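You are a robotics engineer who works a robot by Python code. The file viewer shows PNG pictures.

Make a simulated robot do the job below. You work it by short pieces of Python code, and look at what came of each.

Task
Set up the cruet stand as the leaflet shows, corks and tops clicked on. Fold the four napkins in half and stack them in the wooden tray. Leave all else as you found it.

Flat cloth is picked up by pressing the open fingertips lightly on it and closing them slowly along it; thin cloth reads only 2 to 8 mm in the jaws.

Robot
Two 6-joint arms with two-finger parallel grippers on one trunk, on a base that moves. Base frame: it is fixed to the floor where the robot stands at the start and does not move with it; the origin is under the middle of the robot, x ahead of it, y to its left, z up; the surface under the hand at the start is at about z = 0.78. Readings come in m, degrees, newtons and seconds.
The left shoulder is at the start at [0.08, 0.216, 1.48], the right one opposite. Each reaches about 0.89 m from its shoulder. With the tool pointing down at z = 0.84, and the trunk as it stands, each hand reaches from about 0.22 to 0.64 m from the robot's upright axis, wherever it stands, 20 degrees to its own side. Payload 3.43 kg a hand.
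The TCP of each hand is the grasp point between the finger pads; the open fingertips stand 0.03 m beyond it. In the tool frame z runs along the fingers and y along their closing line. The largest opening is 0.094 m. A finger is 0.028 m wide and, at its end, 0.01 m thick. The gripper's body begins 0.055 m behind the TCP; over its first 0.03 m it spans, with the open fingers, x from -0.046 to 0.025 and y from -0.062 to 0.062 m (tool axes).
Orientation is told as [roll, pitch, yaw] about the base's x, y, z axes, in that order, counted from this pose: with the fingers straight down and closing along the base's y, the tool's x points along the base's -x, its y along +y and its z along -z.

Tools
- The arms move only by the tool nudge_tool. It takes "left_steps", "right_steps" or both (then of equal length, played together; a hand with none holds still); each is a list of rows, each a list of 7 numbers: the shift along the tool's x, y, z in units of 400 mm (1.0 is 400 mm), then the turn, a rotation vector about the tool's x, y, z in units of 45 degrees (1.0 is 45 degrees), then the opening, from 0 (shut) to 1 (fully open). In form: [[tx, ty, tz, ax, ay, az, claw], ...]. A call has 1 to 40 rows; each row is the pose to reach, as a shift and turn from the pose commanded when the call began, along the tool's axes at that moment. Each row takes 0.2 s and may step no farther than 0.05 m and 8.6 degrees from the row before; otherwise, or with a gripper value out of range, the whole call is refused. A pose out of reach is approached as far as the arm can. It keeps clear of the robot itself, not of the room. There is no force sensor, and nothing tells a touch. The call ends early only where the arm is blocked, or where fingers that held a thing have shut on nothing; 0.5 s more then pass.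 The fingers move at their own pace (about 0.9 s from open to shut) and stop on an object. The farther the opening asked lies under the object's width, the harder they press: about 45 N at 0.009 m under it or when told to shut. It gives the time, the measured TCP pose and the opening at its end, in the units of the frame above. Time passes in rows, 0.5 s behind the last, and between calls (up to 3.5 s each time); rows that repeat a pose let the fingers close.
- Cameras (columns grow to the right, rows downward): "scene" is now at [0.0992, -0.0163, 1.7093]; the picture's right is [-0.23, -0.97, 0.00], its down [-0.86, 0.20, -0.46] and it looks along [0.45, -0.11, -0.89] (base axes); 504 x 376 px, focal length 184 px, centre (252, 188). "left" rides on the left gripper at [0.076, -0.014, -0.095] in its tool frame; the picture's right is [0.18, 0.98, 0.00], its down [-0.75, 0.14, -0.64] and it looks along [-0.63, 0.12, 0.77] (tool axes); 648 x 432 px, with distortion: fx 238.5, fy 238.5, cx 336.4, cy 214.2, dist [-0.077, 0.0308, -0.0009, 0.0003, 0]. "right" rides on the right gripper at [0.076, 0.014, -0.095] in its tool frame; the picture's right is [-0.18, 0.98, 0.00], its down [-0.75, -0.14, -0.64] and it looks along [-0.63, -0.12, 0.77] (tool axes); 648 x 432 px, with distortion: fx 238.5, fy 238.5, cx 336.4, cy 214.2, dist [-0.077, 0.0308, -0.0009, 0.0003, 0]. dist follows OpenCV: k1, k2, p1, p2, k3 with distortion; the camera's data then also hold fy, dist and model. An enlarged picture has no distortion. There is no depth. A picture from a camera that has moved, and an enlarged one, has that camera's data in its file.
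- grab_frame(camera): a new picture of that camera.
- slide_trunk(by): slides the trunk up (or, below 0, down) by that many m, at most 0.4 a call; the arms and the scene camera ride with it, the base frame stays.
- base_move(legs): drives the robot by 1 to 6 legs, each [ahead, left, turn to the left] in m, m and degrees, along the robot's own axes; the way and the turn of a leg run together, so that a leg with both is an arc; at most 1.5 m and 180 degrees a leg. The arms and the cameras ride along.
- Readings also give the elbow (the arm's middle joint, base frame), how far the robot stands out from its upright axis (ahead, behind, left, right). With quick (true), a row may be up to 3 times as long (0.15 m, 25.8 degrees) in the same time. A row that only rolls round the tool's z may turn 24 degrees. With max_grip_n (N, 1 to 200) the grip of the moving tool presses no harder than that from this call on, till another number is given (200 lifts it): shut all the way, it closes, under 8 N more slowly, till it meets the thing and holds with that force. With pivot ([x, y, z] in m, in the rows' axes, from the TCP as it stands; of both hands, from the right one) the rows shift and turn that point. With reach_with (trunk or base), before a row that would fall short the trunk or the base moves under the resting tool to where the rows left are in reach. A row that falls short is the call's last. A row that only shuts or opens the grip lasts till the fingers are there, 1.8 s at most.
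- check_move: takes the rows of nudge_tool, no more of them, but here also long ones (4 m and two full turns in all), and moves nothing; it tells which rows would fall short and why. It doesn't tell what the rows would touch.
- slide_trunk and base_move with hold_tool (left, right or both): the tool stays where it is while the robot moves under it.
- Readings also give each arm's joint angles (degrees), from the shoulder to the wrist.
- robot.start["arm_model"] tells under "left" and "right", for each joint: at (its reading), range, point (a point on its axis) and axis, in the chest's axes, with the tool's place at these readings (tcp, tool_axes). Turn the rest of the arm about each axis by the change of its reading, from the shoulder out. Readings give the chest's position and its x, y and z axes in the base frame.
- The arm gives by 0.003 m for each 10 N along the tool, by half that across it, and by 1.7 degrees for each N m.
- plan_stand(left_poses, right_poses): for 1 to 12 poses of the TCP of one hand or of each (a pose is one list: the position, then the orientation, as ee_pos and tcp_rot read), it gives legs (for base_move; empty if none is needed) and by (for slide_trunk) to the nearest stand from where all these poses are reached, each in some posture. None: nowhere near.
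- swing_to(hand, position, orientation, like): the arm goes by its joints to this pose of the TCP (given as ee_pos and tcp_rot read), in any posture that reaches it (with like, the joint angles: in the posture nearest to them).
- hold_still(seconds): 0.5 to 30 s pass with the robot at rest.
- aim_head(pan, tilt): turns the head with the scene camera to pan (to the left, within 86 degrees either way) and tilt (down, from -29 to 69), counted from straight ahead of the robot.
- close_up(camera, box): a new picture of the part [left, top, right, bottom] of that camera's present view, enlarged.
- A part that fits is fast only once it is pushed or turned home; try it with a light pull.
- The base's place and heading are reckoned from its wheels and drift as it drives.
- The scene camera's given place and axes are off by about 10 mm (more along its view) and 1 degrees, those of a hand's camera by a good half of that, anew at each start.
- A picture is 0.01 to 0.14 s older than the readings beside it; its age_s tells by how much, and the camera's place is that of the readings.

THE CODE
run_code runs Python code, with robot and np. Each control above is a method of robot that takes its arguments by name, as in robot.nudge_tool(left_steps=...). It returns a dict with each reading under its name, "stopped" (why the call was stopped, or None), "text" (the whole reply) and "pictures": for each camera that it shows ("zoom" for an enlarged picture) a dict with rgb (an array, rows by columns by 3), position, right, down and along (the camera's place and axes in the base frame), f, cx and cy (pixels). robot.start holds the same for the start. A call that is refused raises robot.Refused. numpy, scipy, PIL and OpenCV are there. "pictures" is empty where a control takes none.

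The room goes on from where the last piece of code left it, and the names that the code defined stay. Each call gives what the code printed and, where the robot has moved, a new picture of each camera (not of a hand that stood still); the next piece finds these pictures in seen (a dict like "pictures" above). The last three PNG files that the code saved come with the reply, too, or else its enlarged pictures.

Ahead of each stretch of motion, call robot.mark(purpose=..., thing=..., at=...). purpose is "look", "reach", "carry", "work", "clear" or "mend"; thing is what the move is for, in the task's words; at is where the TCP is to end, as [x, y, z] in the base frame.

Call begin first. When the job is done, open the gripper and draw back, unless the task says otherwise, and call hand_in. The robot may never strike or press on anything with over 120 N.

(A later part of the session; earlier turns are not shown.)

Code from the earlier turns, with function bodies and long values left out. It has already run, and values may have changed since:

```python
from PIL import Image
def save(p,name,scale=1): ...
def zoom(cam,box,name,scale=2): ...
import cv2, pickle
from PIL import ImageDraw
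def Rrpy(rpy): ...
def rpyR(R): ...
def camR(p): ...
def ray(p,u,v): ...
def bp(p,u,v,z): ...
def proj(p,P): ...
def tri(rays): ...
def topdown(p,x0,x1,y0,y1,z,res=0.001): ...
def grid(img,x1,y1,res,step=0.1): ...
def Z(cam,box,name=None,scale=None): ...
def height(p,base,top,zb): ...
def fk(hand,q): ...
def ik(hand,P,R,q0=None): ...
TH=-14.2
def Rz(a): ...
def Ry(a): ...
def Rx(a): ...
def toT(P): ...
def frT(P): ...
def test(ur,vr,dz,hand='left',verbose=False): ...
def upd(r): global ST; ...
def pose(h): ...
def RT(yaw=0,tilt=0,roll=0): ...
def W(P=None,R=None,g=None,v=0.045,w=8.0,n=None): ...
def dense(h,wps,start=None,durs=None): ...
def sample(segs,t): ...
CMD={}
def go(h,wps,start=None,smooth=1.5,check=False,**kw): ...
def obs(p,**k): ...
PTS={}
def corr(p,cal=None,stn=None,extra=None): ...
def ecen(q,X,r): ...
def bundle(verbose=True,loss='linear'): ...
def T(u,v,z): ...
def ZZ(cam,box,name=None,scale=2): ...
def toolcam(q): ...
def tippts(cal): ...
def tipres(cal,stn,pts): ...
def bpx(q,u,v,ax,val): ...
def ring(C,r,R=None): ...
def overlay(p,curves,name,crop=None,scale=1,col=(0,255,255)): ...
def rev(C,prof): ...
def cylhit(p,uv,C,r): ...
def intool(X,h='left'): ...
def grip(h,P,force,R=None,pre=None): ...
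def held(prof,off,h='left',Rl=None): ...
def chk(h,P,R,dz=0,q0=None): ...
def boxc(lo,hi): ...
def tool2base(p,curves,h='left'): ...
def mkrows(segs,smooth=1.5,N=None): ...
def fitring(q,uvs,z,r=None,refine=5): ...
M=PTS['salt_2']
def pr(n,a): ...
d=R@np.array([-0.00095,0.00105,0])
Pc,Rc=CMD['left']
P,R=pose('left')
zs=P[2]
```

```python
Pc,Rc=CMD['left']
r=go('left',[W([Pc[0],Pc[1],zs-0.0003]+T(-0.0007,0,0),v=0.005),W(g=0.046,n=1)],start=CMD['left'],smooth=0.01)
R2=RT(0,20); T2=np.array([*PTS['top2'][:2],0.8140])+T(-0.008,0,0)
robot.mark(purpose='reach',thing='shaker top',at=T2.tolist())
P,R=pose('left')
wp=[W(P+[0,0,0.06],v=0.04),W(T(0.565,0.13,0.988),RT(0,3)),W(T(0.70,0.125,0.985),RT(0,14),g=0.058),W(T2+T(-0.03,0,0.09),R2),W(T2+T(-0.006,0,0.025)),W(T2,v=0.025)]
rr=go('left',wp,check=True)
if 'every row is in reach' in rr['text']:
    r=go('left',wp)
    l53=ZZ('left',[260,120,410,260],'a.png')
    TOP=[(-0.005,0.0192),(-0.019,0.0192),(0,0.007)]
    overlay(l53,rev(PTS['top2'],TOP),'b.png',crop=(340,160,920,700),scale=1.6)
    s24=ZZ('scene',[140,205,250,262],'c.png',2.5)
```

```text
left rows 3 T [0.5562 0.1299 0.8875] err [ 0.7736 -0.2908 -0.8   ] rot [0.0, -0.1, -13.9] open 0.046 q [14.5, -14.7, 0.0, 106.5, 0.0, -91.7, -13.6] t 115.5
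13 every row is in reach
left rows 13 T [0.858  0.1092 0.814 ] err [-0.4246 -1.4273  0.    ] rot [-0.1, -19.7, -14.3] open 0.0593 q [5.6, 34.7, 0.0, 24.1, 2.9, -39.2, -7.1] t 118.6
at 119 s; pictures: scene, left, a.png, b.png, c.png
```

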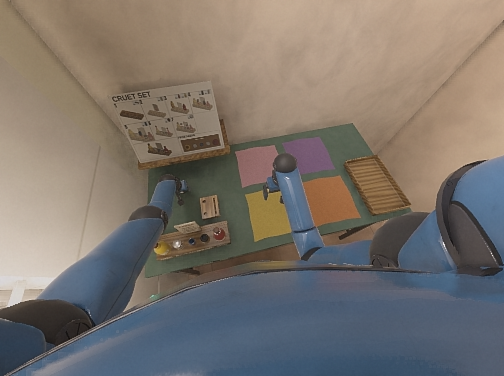

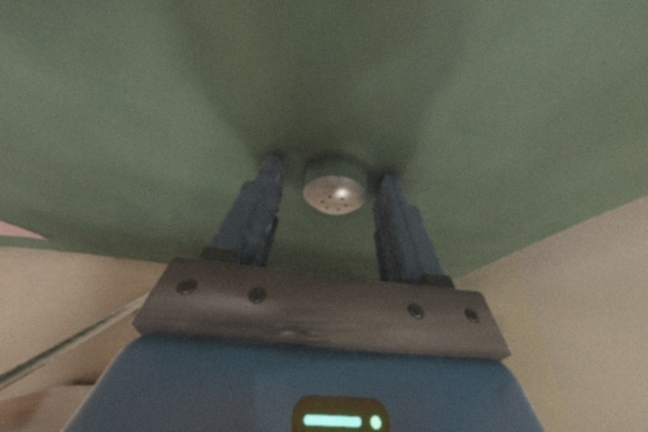

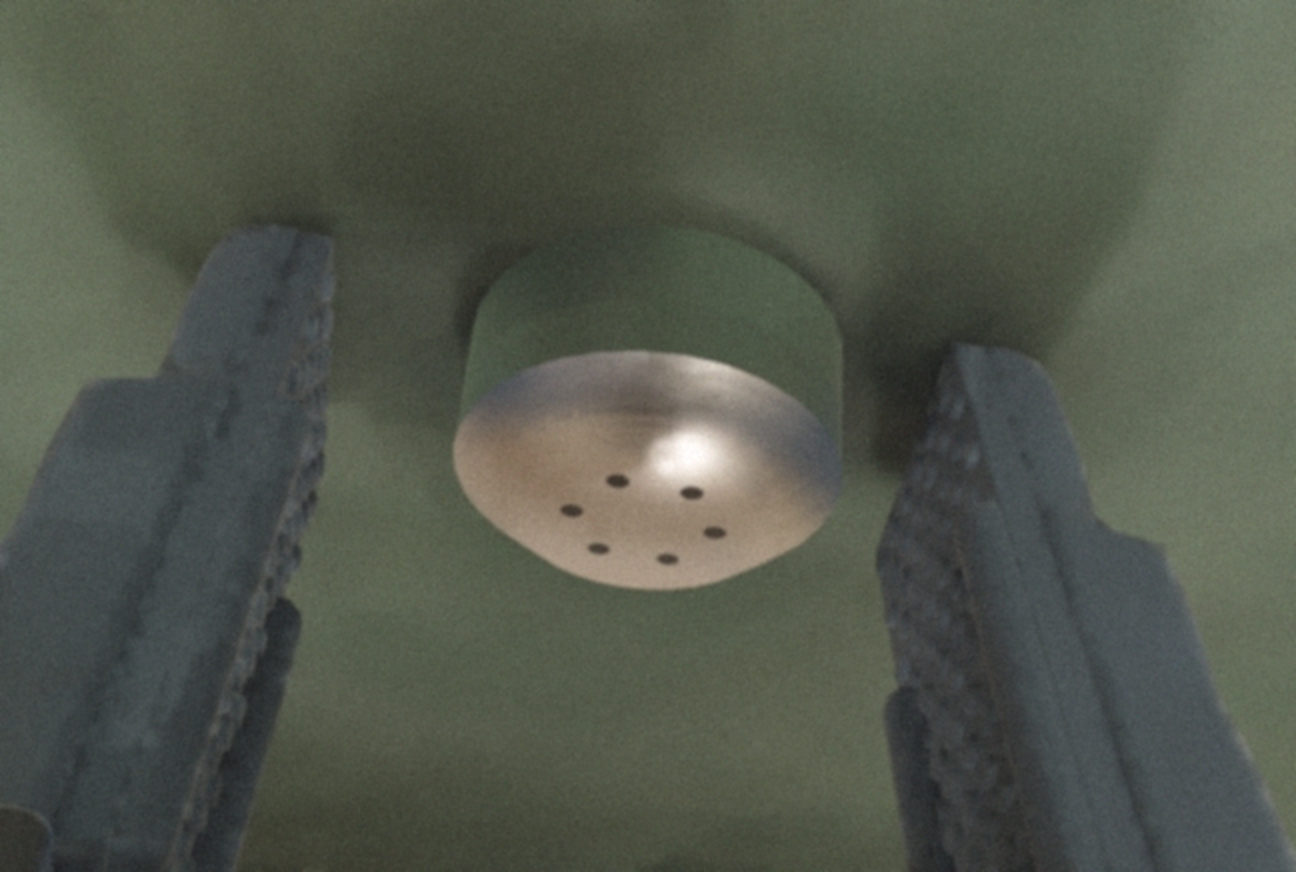

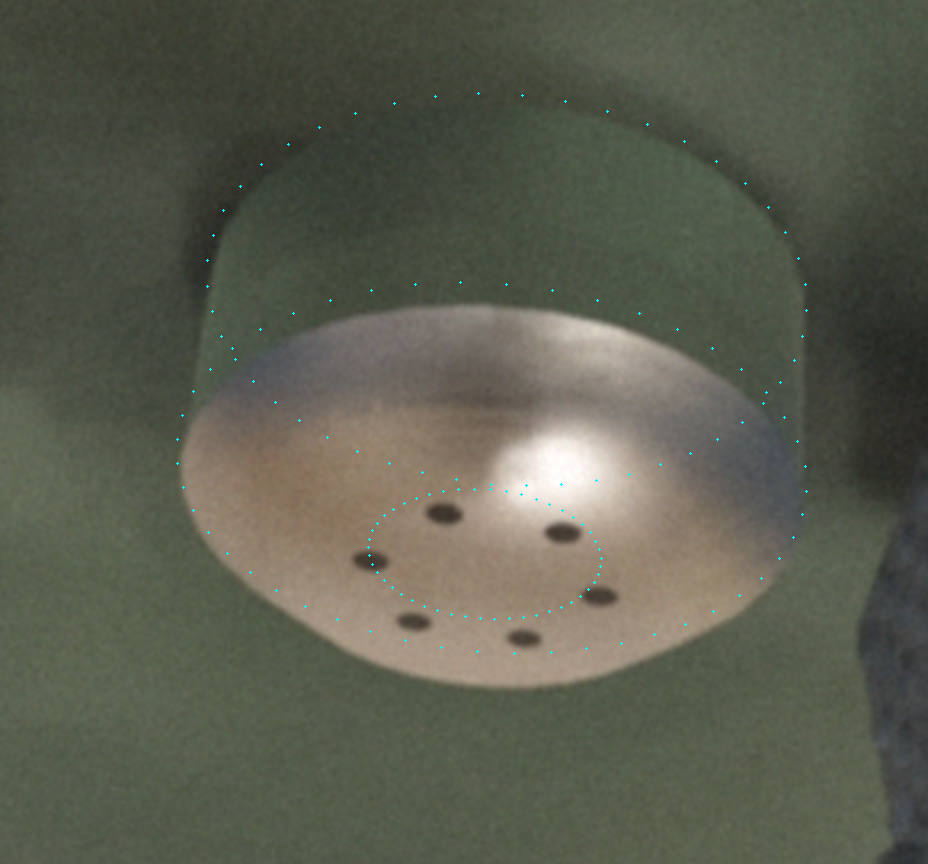

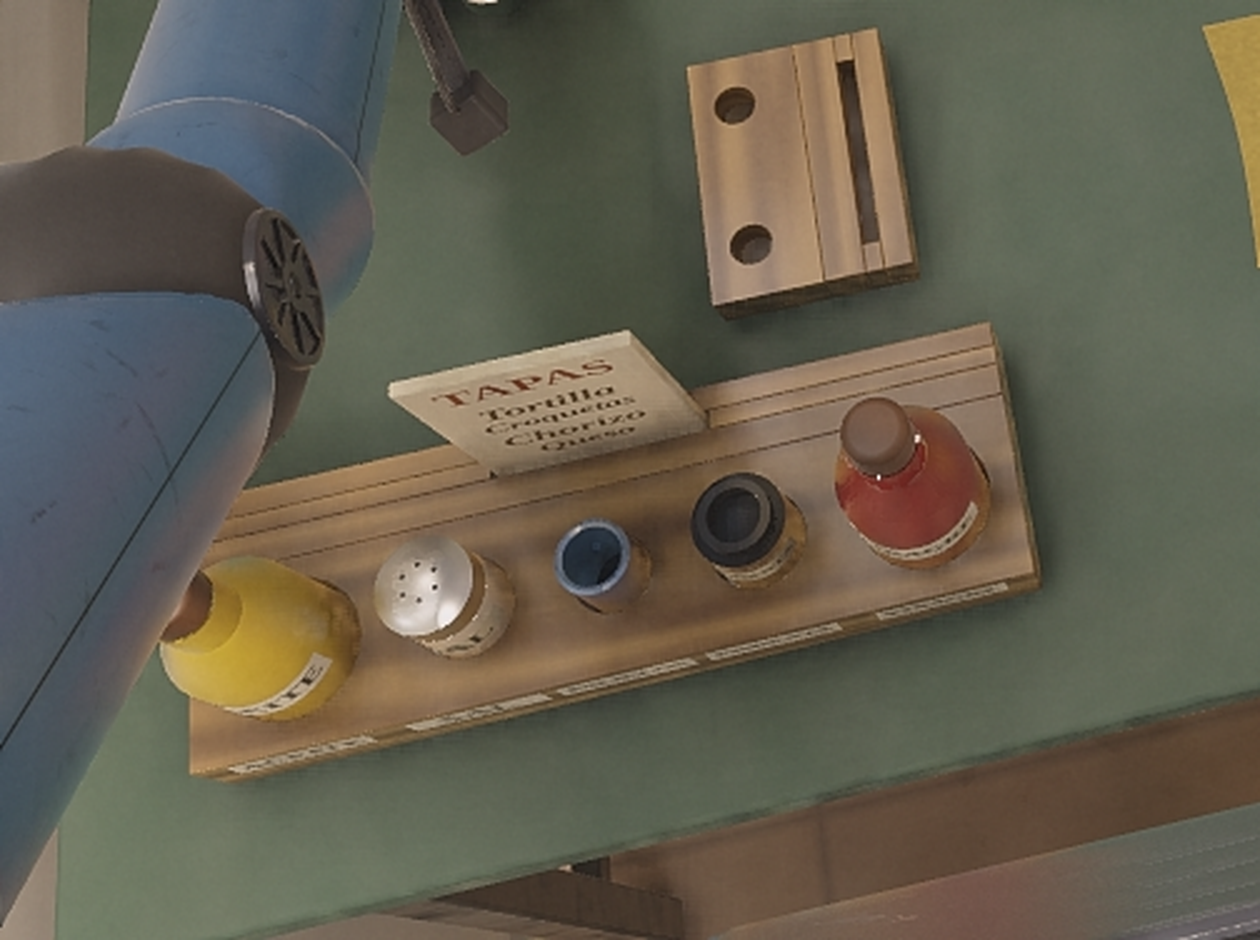

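```python
P,R=pose('left')
o=grip('left',P+T(0.0,0.0013,0.0008),45,pre=0.050)
assert 0.032<o<0.042
P,R=pose('left'); zpick=P[2]; off2=P-PTS['top2']; off2[2]=0
l54=ZZ('left',[275,115,395,235],'c.png')
M=PTS['pep_2']+off2; zseat=zpick+0.0718
robot.mark(purpose='carry',thing='shaker top',at=[M[0],M[1],zseat])
wp=[W(P+T(-0.008,0,0.05),R2,v=0.035),W(T(0.76,0.07,0.955)),W(T(0.65,0.03,0.993)),W([M[0],M[1],0.99]),W([M[0],M[1],0.93],v=0.04),W([M[0],M[1],zseat+0.021],v=0.015)]
rr=go('left',wp,check=True)
if 'every row is in reach' in rr['text']:
    r=go('left',wp)
    l55=ZZ('left',[275,115,395,235],'a.png')
    s25=ZZ('scene',[180,218,225,253],'b.png',2.5)
```

```text
grip [0.8583 0.1107 0.8147] 0.0371 119.8
14 every row is in reach
left rows 14 T [0.5475 0.0089 0.9067] err [-0.0426  0.4051 -0.8   ] rot [-0.1, -20.3, -14.2] open 0.0371 q [-17.6, -27.2, 0.0, 116.3, -6.5, -69.9, 19.3] t 123.0
at 123 s; pictures: scene, left, c.png, a.png, b.png
```

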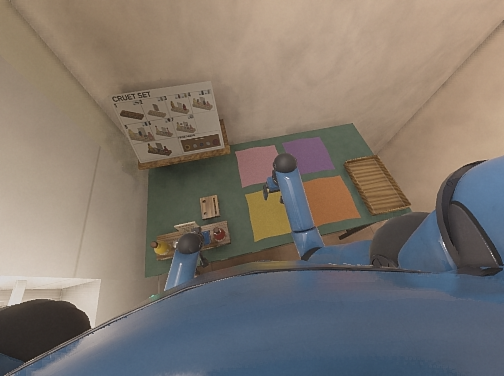

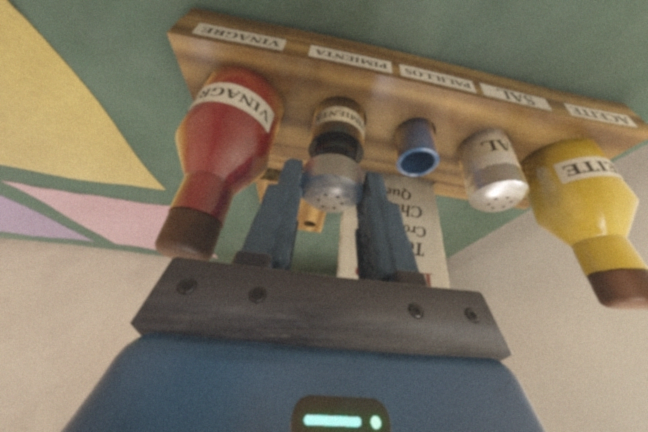

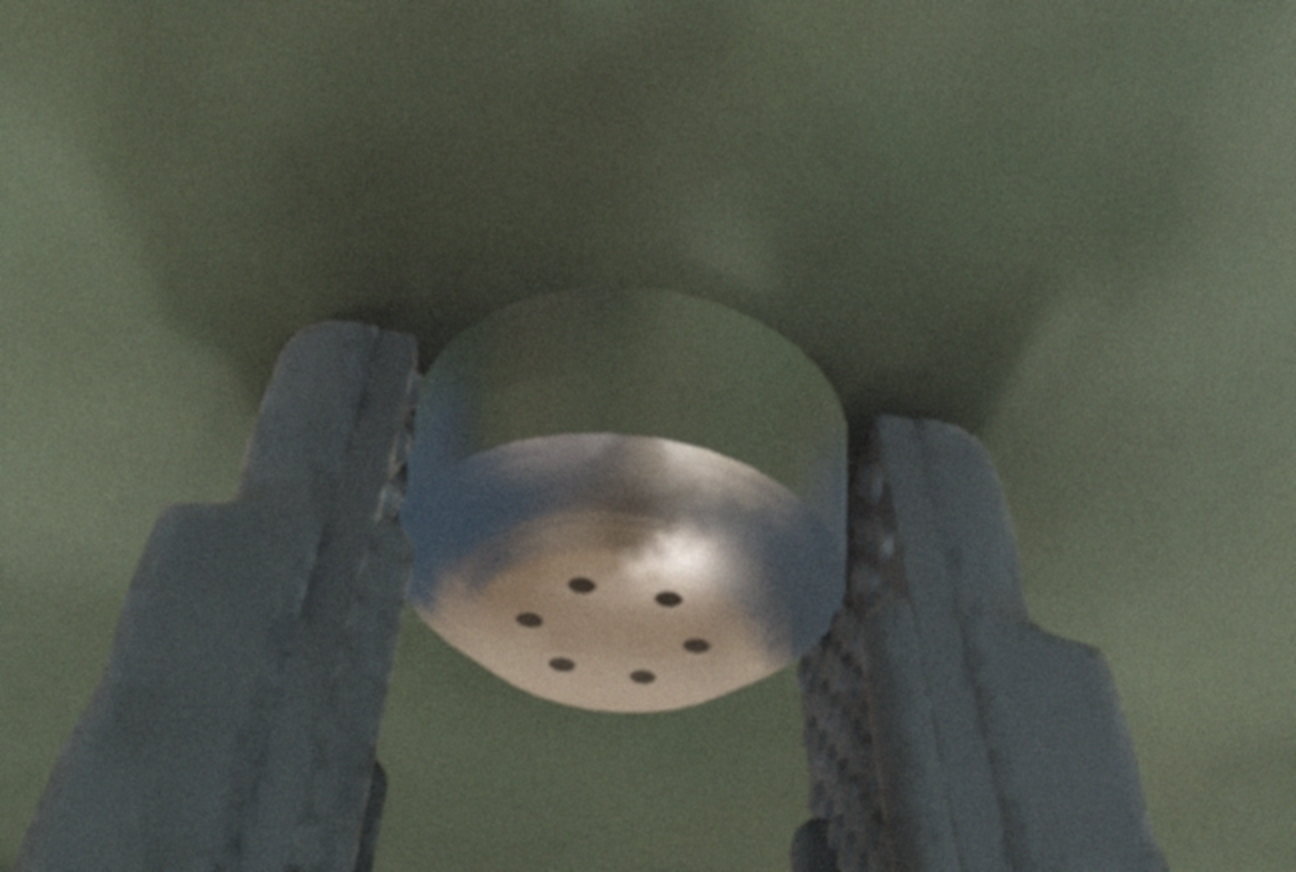

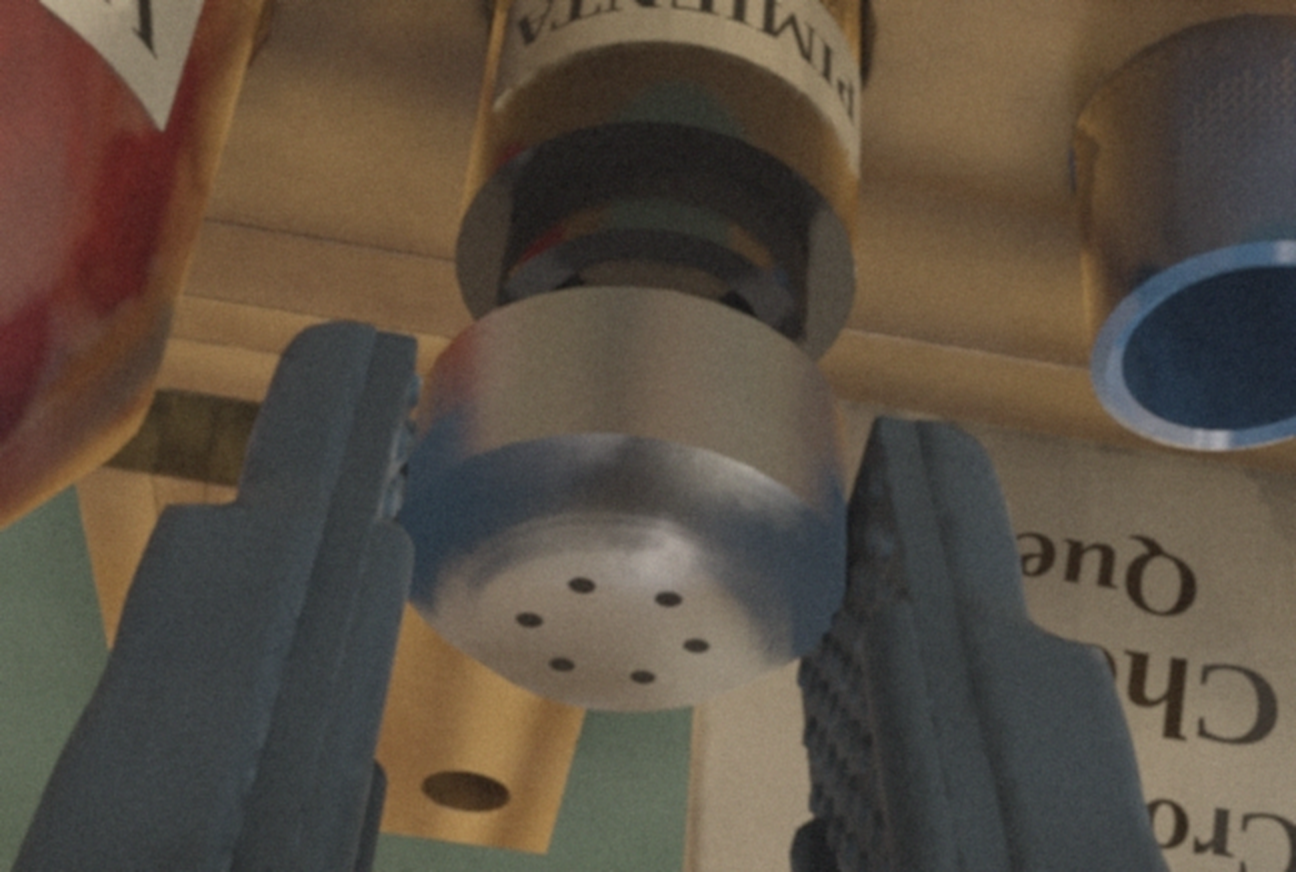

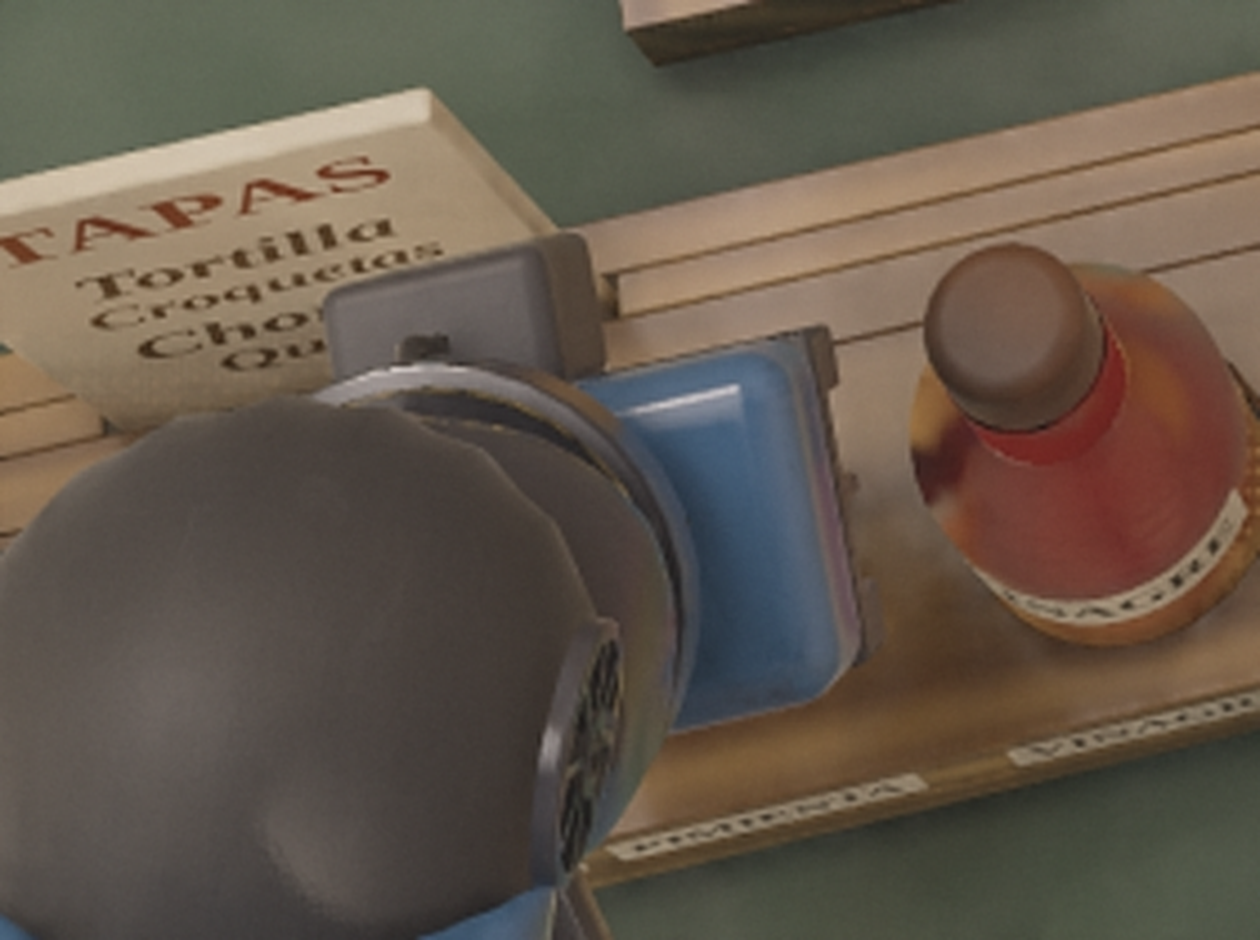

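```python
q=corr(l55); P,R=pose('left'); gap=P[2]-zseat; print('gap',gap)
sh=[(470,310),(456,260),(468,207),(510,162),(570,132),(650,120),(730,136),(800,178),(843,228),(856,285),(845,325),(820,358)]
tb=[(420,385),(445,345),(490,312),(550,291),(615,286),(690,295),(760,323),(810,360),(838,400)]
tt=[(480,452),(540,437),(605,433),(680,441),(750,465),(800,495)]
for zs_ in (0.848,0.849,0.850):
    a=fitring(q,sh,zs_); b=fitring(q,tb,zs_+gap); a2=fitring(q,sh,zs_,0.0191); b2=fitring(q,tb,zs_+gap,0.0191)
    print(zs_,'sh',toT(a[0]),round(a[1]*1000,2),'top',toT(b[0]),round(b[1]*1000,2),'d free',toT(a[0]-b[0])[:2]*1000,'d fixed',toT(a2[0]-b2[0])[:2]*1000)
```

```text
gap 0.020199999999999996
0.848 sh [0.5585 0.009  0.848 ] 19.02 top [0.5577 0.008  0.8682] 19.11 d free [0.764  0.9986] d fixed [0.8661 0.9966]
0.849 sh [0.5575 0.0089 0.849 ] 18.85 top [0.5565 0.0079 0.8692] 18.91 d free [0.9671 1.01  ] d fixed [1.0346 0.9284]
0.85 sh [0.5565 0.0088 0.85  ] 18.69 top [0.5553 0.0078 0.8702] 18.72 d free [1.1701 1.0214] d fixed [1.215  0.8563]
at 123 s; pictures: none, as the robot has not moved
```

```python
robot.mark(purpose='work',thing='shaker top',at=[M[0],M[1],zseat])
d=T(0.0008,0.0010,0)
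r=go('left',[W(P+d+[0,0,-0.007],v=0.005),W(P+d+[0,0,-0.0175],v=0.004)],smooth=0.6)
l56=ZZ('left',[275,115,395,235],'a.png')
```

```text
left rows 5 T [0.5476 0.0099 0.8893] err [-0.6575  0.0676  0.1   ] rot [-0.1, -20.3, -14.2] open 0.0371 q [-17.3, -26.8, 0.0, 113.0, -6.5, -66.9, 19.3] t 124.2
at 124 s; pictures: scene, left, a.png
```

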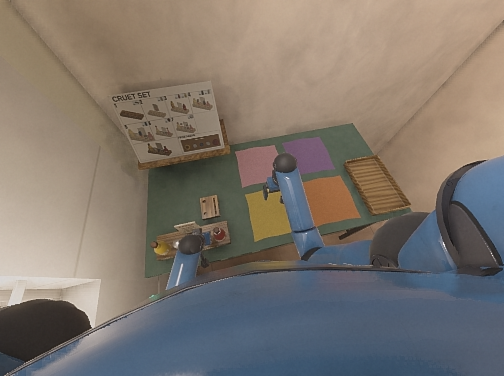

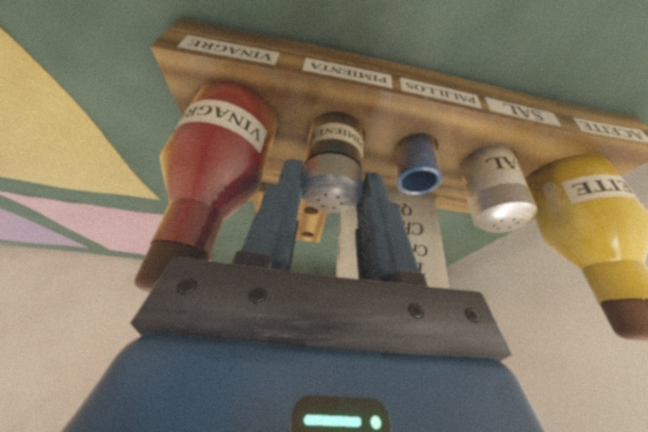

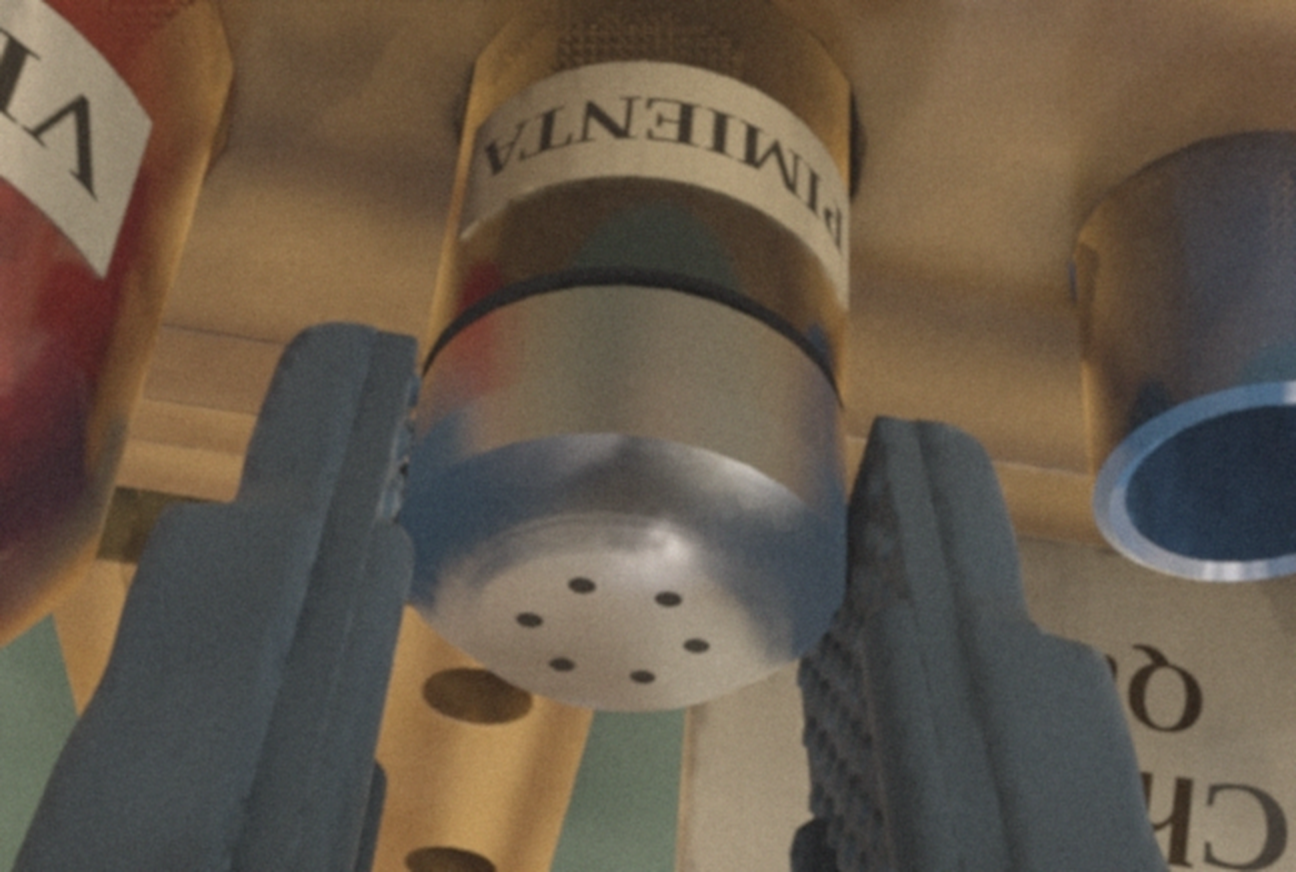

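```python
Pc0,Rc=CMD['left']
r=go('left',[W(np.array([Pc0[0],Pc0[1],zseat-0.009])+T(0.0016,0,0),v=0.004)],start=CMD['left'],smooth=0.6)
zs=pose('left')[0][2]
l57=ZZ('left',[275,115,395,235],'a.png')
r=go('left',[W([Pc0[0],Pc0[1],zs],v=0.008),W([Pc0[0],Pc0[1],zs+0.007],v=0.005)],start=CMD['left'],smooth=0.4)
l58=ZZ('left',[275,115,395,235],'b.png')
```

```text
left rows 4 T [0.5478 0.0096 0.8868] err [-2.0625 -0.2957  9.3   ] rot [0.0, -20.8, -14.2] open 0.0371 q [-17.4, -26.5, 0.0, 112.1, -6.8, -65.9, 19.6] t 125.3
left rows 3 T [0.5473 0.01   0.8939] err [-0.9729  0.0909  0.1   ] rot [-0.1, -20.3, -14.2] open 0.0371 q [-17.2, -26.9, 0.0, 113.9, -6.4, -67.7, 19.1] t 126.2
at 126 s; pictures: scene, left, a.png, b.png
```

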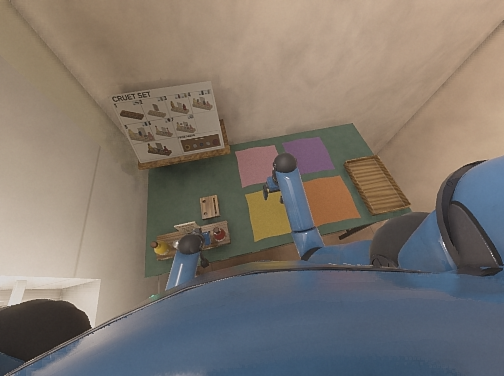

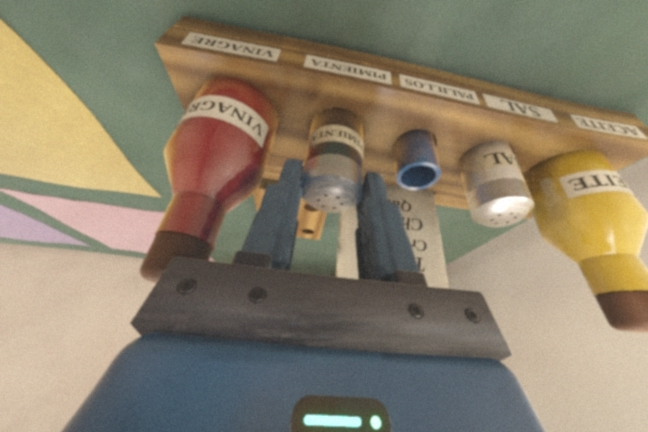

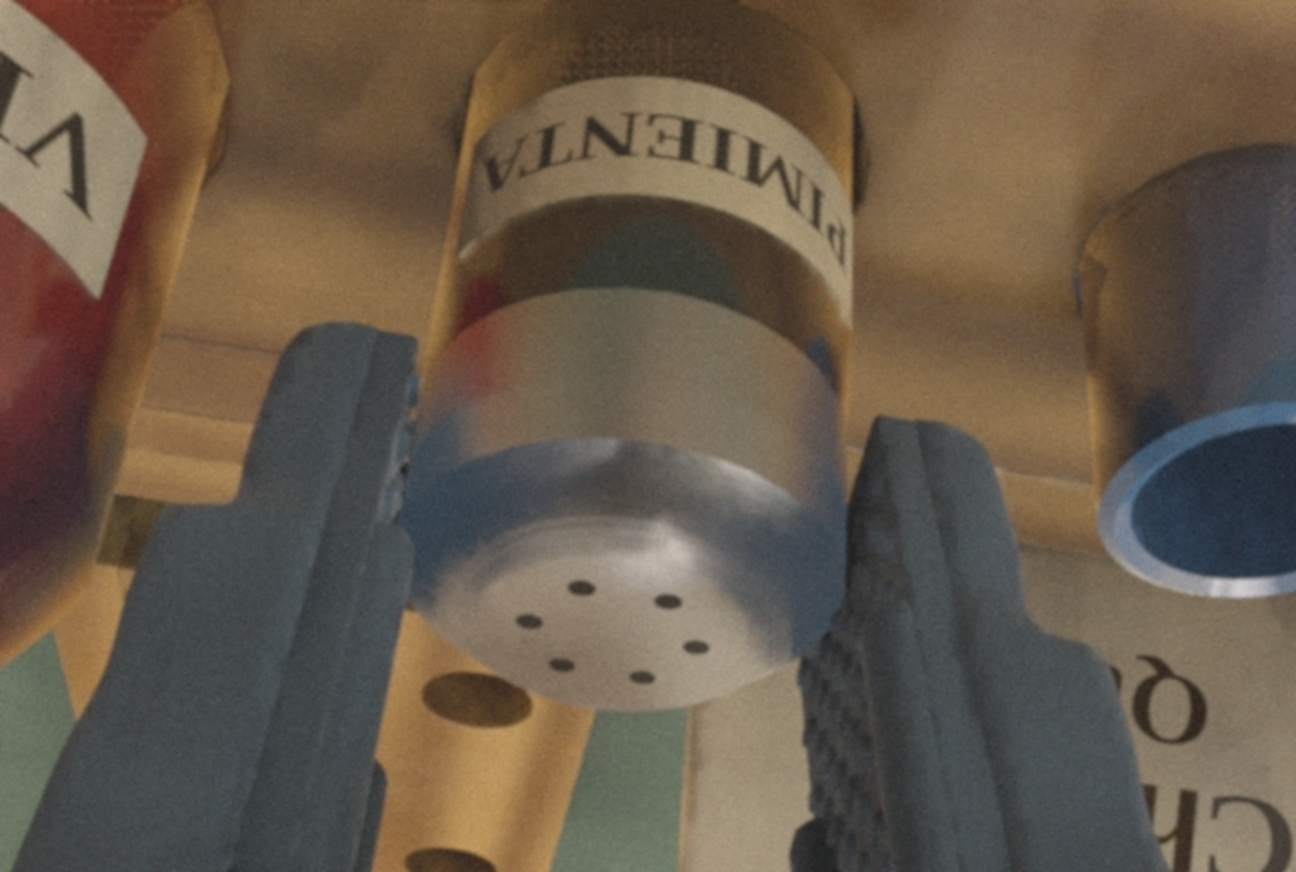

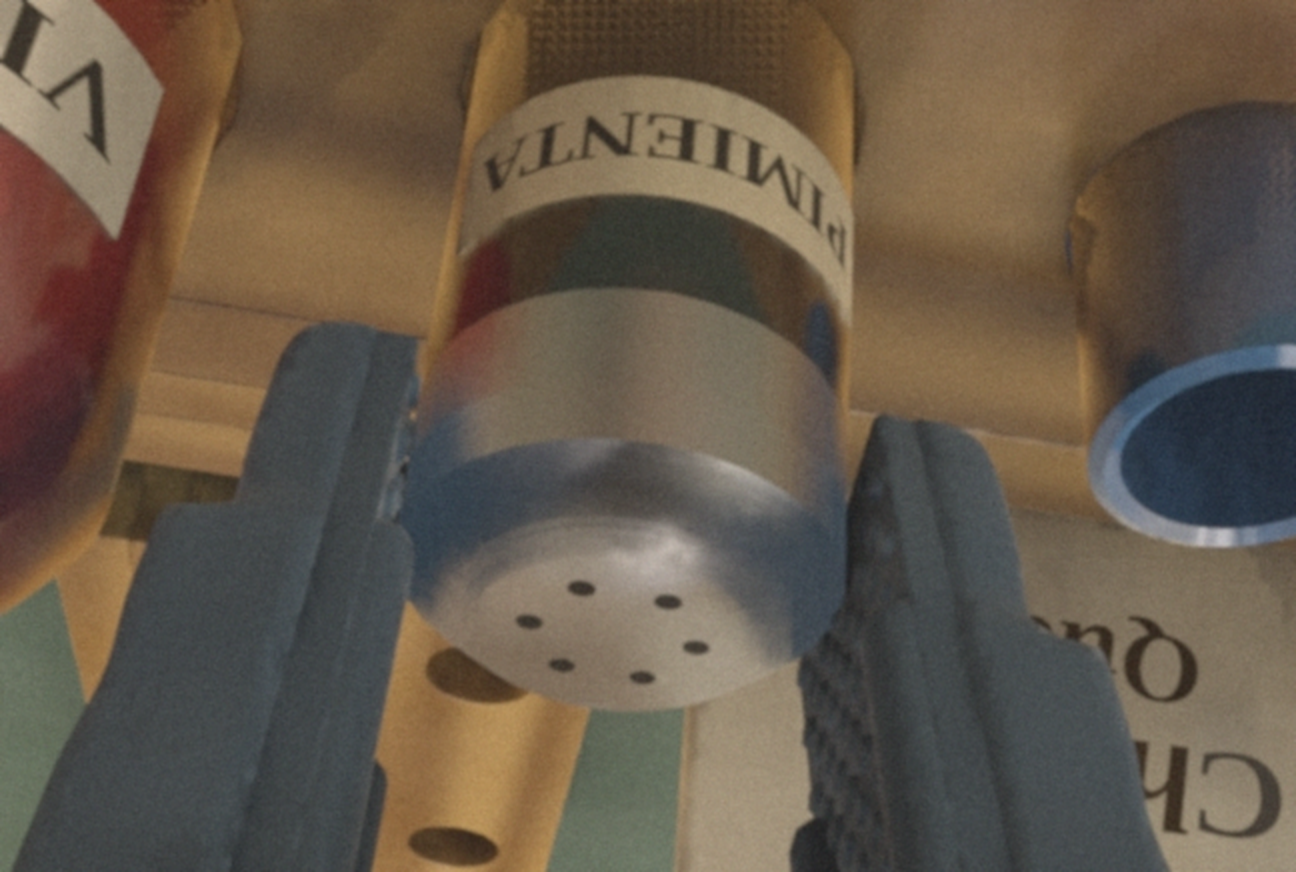

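```python
Pc,Rc=CMD['left']
r=go('left',[W([Pc[0],Pc[1],zs-0.0008],v=0.005),W(g=0.046,n=1)],start=CMD['left'],smooth=0.01)
P,R=pose('left')
robot.mark(purpose='clear',thing='shaker top',at=T(0.56,0.0,0.99).tolist())
r=go('left',[W(P+T(-0.005,0,0.05),v=0.035),W(T(0.56,0.0,0.99),RT(0,12))])
s26=ZZ('scene',[225,115,420,250],None,2.5)
def topT(p,u0,u1,v0,v1,z,res=0.001,name=None,step=0.05):
    us=np.arange(u1,u0,-res); vs=np.arange(v1,v0,-res); U,V=np.meshgrid(us,vs,indexing='ij')
    X=np.stack([U.ravel(),V.ravel(),np.full(U.size,z)],1)@Rz(TH).T
    uv=proj(corr(p),X).astype(np.float32)
    img=cv2.remap(np.asarray(p['rgb']).astype(np.uint8),uv[:,0].reshape(U.shape),uv[:,1].reshape(U.shape),cv2.INTER_CUBIC)
    if name:
        im=Image.fromarray(img); d=ImageDraw.Draw(im,'RGBA')
        for u in np.arange(np.ceil(u0/step)*step,u1,step):
            y=(u1-u)/res; d.line([(0,y),(im.width,y)],fill=(255,255,255,70)); d.text((2,y),'%.2f'%u,fill=(255,255,0,255))
        for v in np.arange(np.ceil(v0/step)*step,v1,step):
            x=(v1-v)/res; d.line([(x,0),(x,im.height)],fill=(255,255,255,70)); d.text((x+2,2),'%.2f'%v,fill=(255,255,0,255))
        im.save(name)
    return img
topT(s26,0.40,1.15,-1.22,-0.15,0.779,0.0008,'a.png');
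s27=ZZ('scene',[335,145,420,225],'b.png',2.5)
r6=ZZ('right',[0,0,480,330],'c.png')
```

```text
left rows 3 T [0.548  0.0094 0.8856] err [-0.2195 -0.4405 -0.4   ] rot [0.0, -20.2, -14.3] open 0.046 q [-17.3, -26.5, 0.0, 112.2, -6.6, -66.5, 19.4] t 127.2
left rows 5 T [ 0.5597 -0.0001  0.9916] err [-0.2737 -0.098   1.6   ] rot [0.0, -11.9, -14.4] open 0.046 q [-16.6, -19.5, 0.0, 128.1, -3.5, -97.2, 16.1] t 128.7
at 129 s; pictures: scene, left, a.png, b.png, c.png
```

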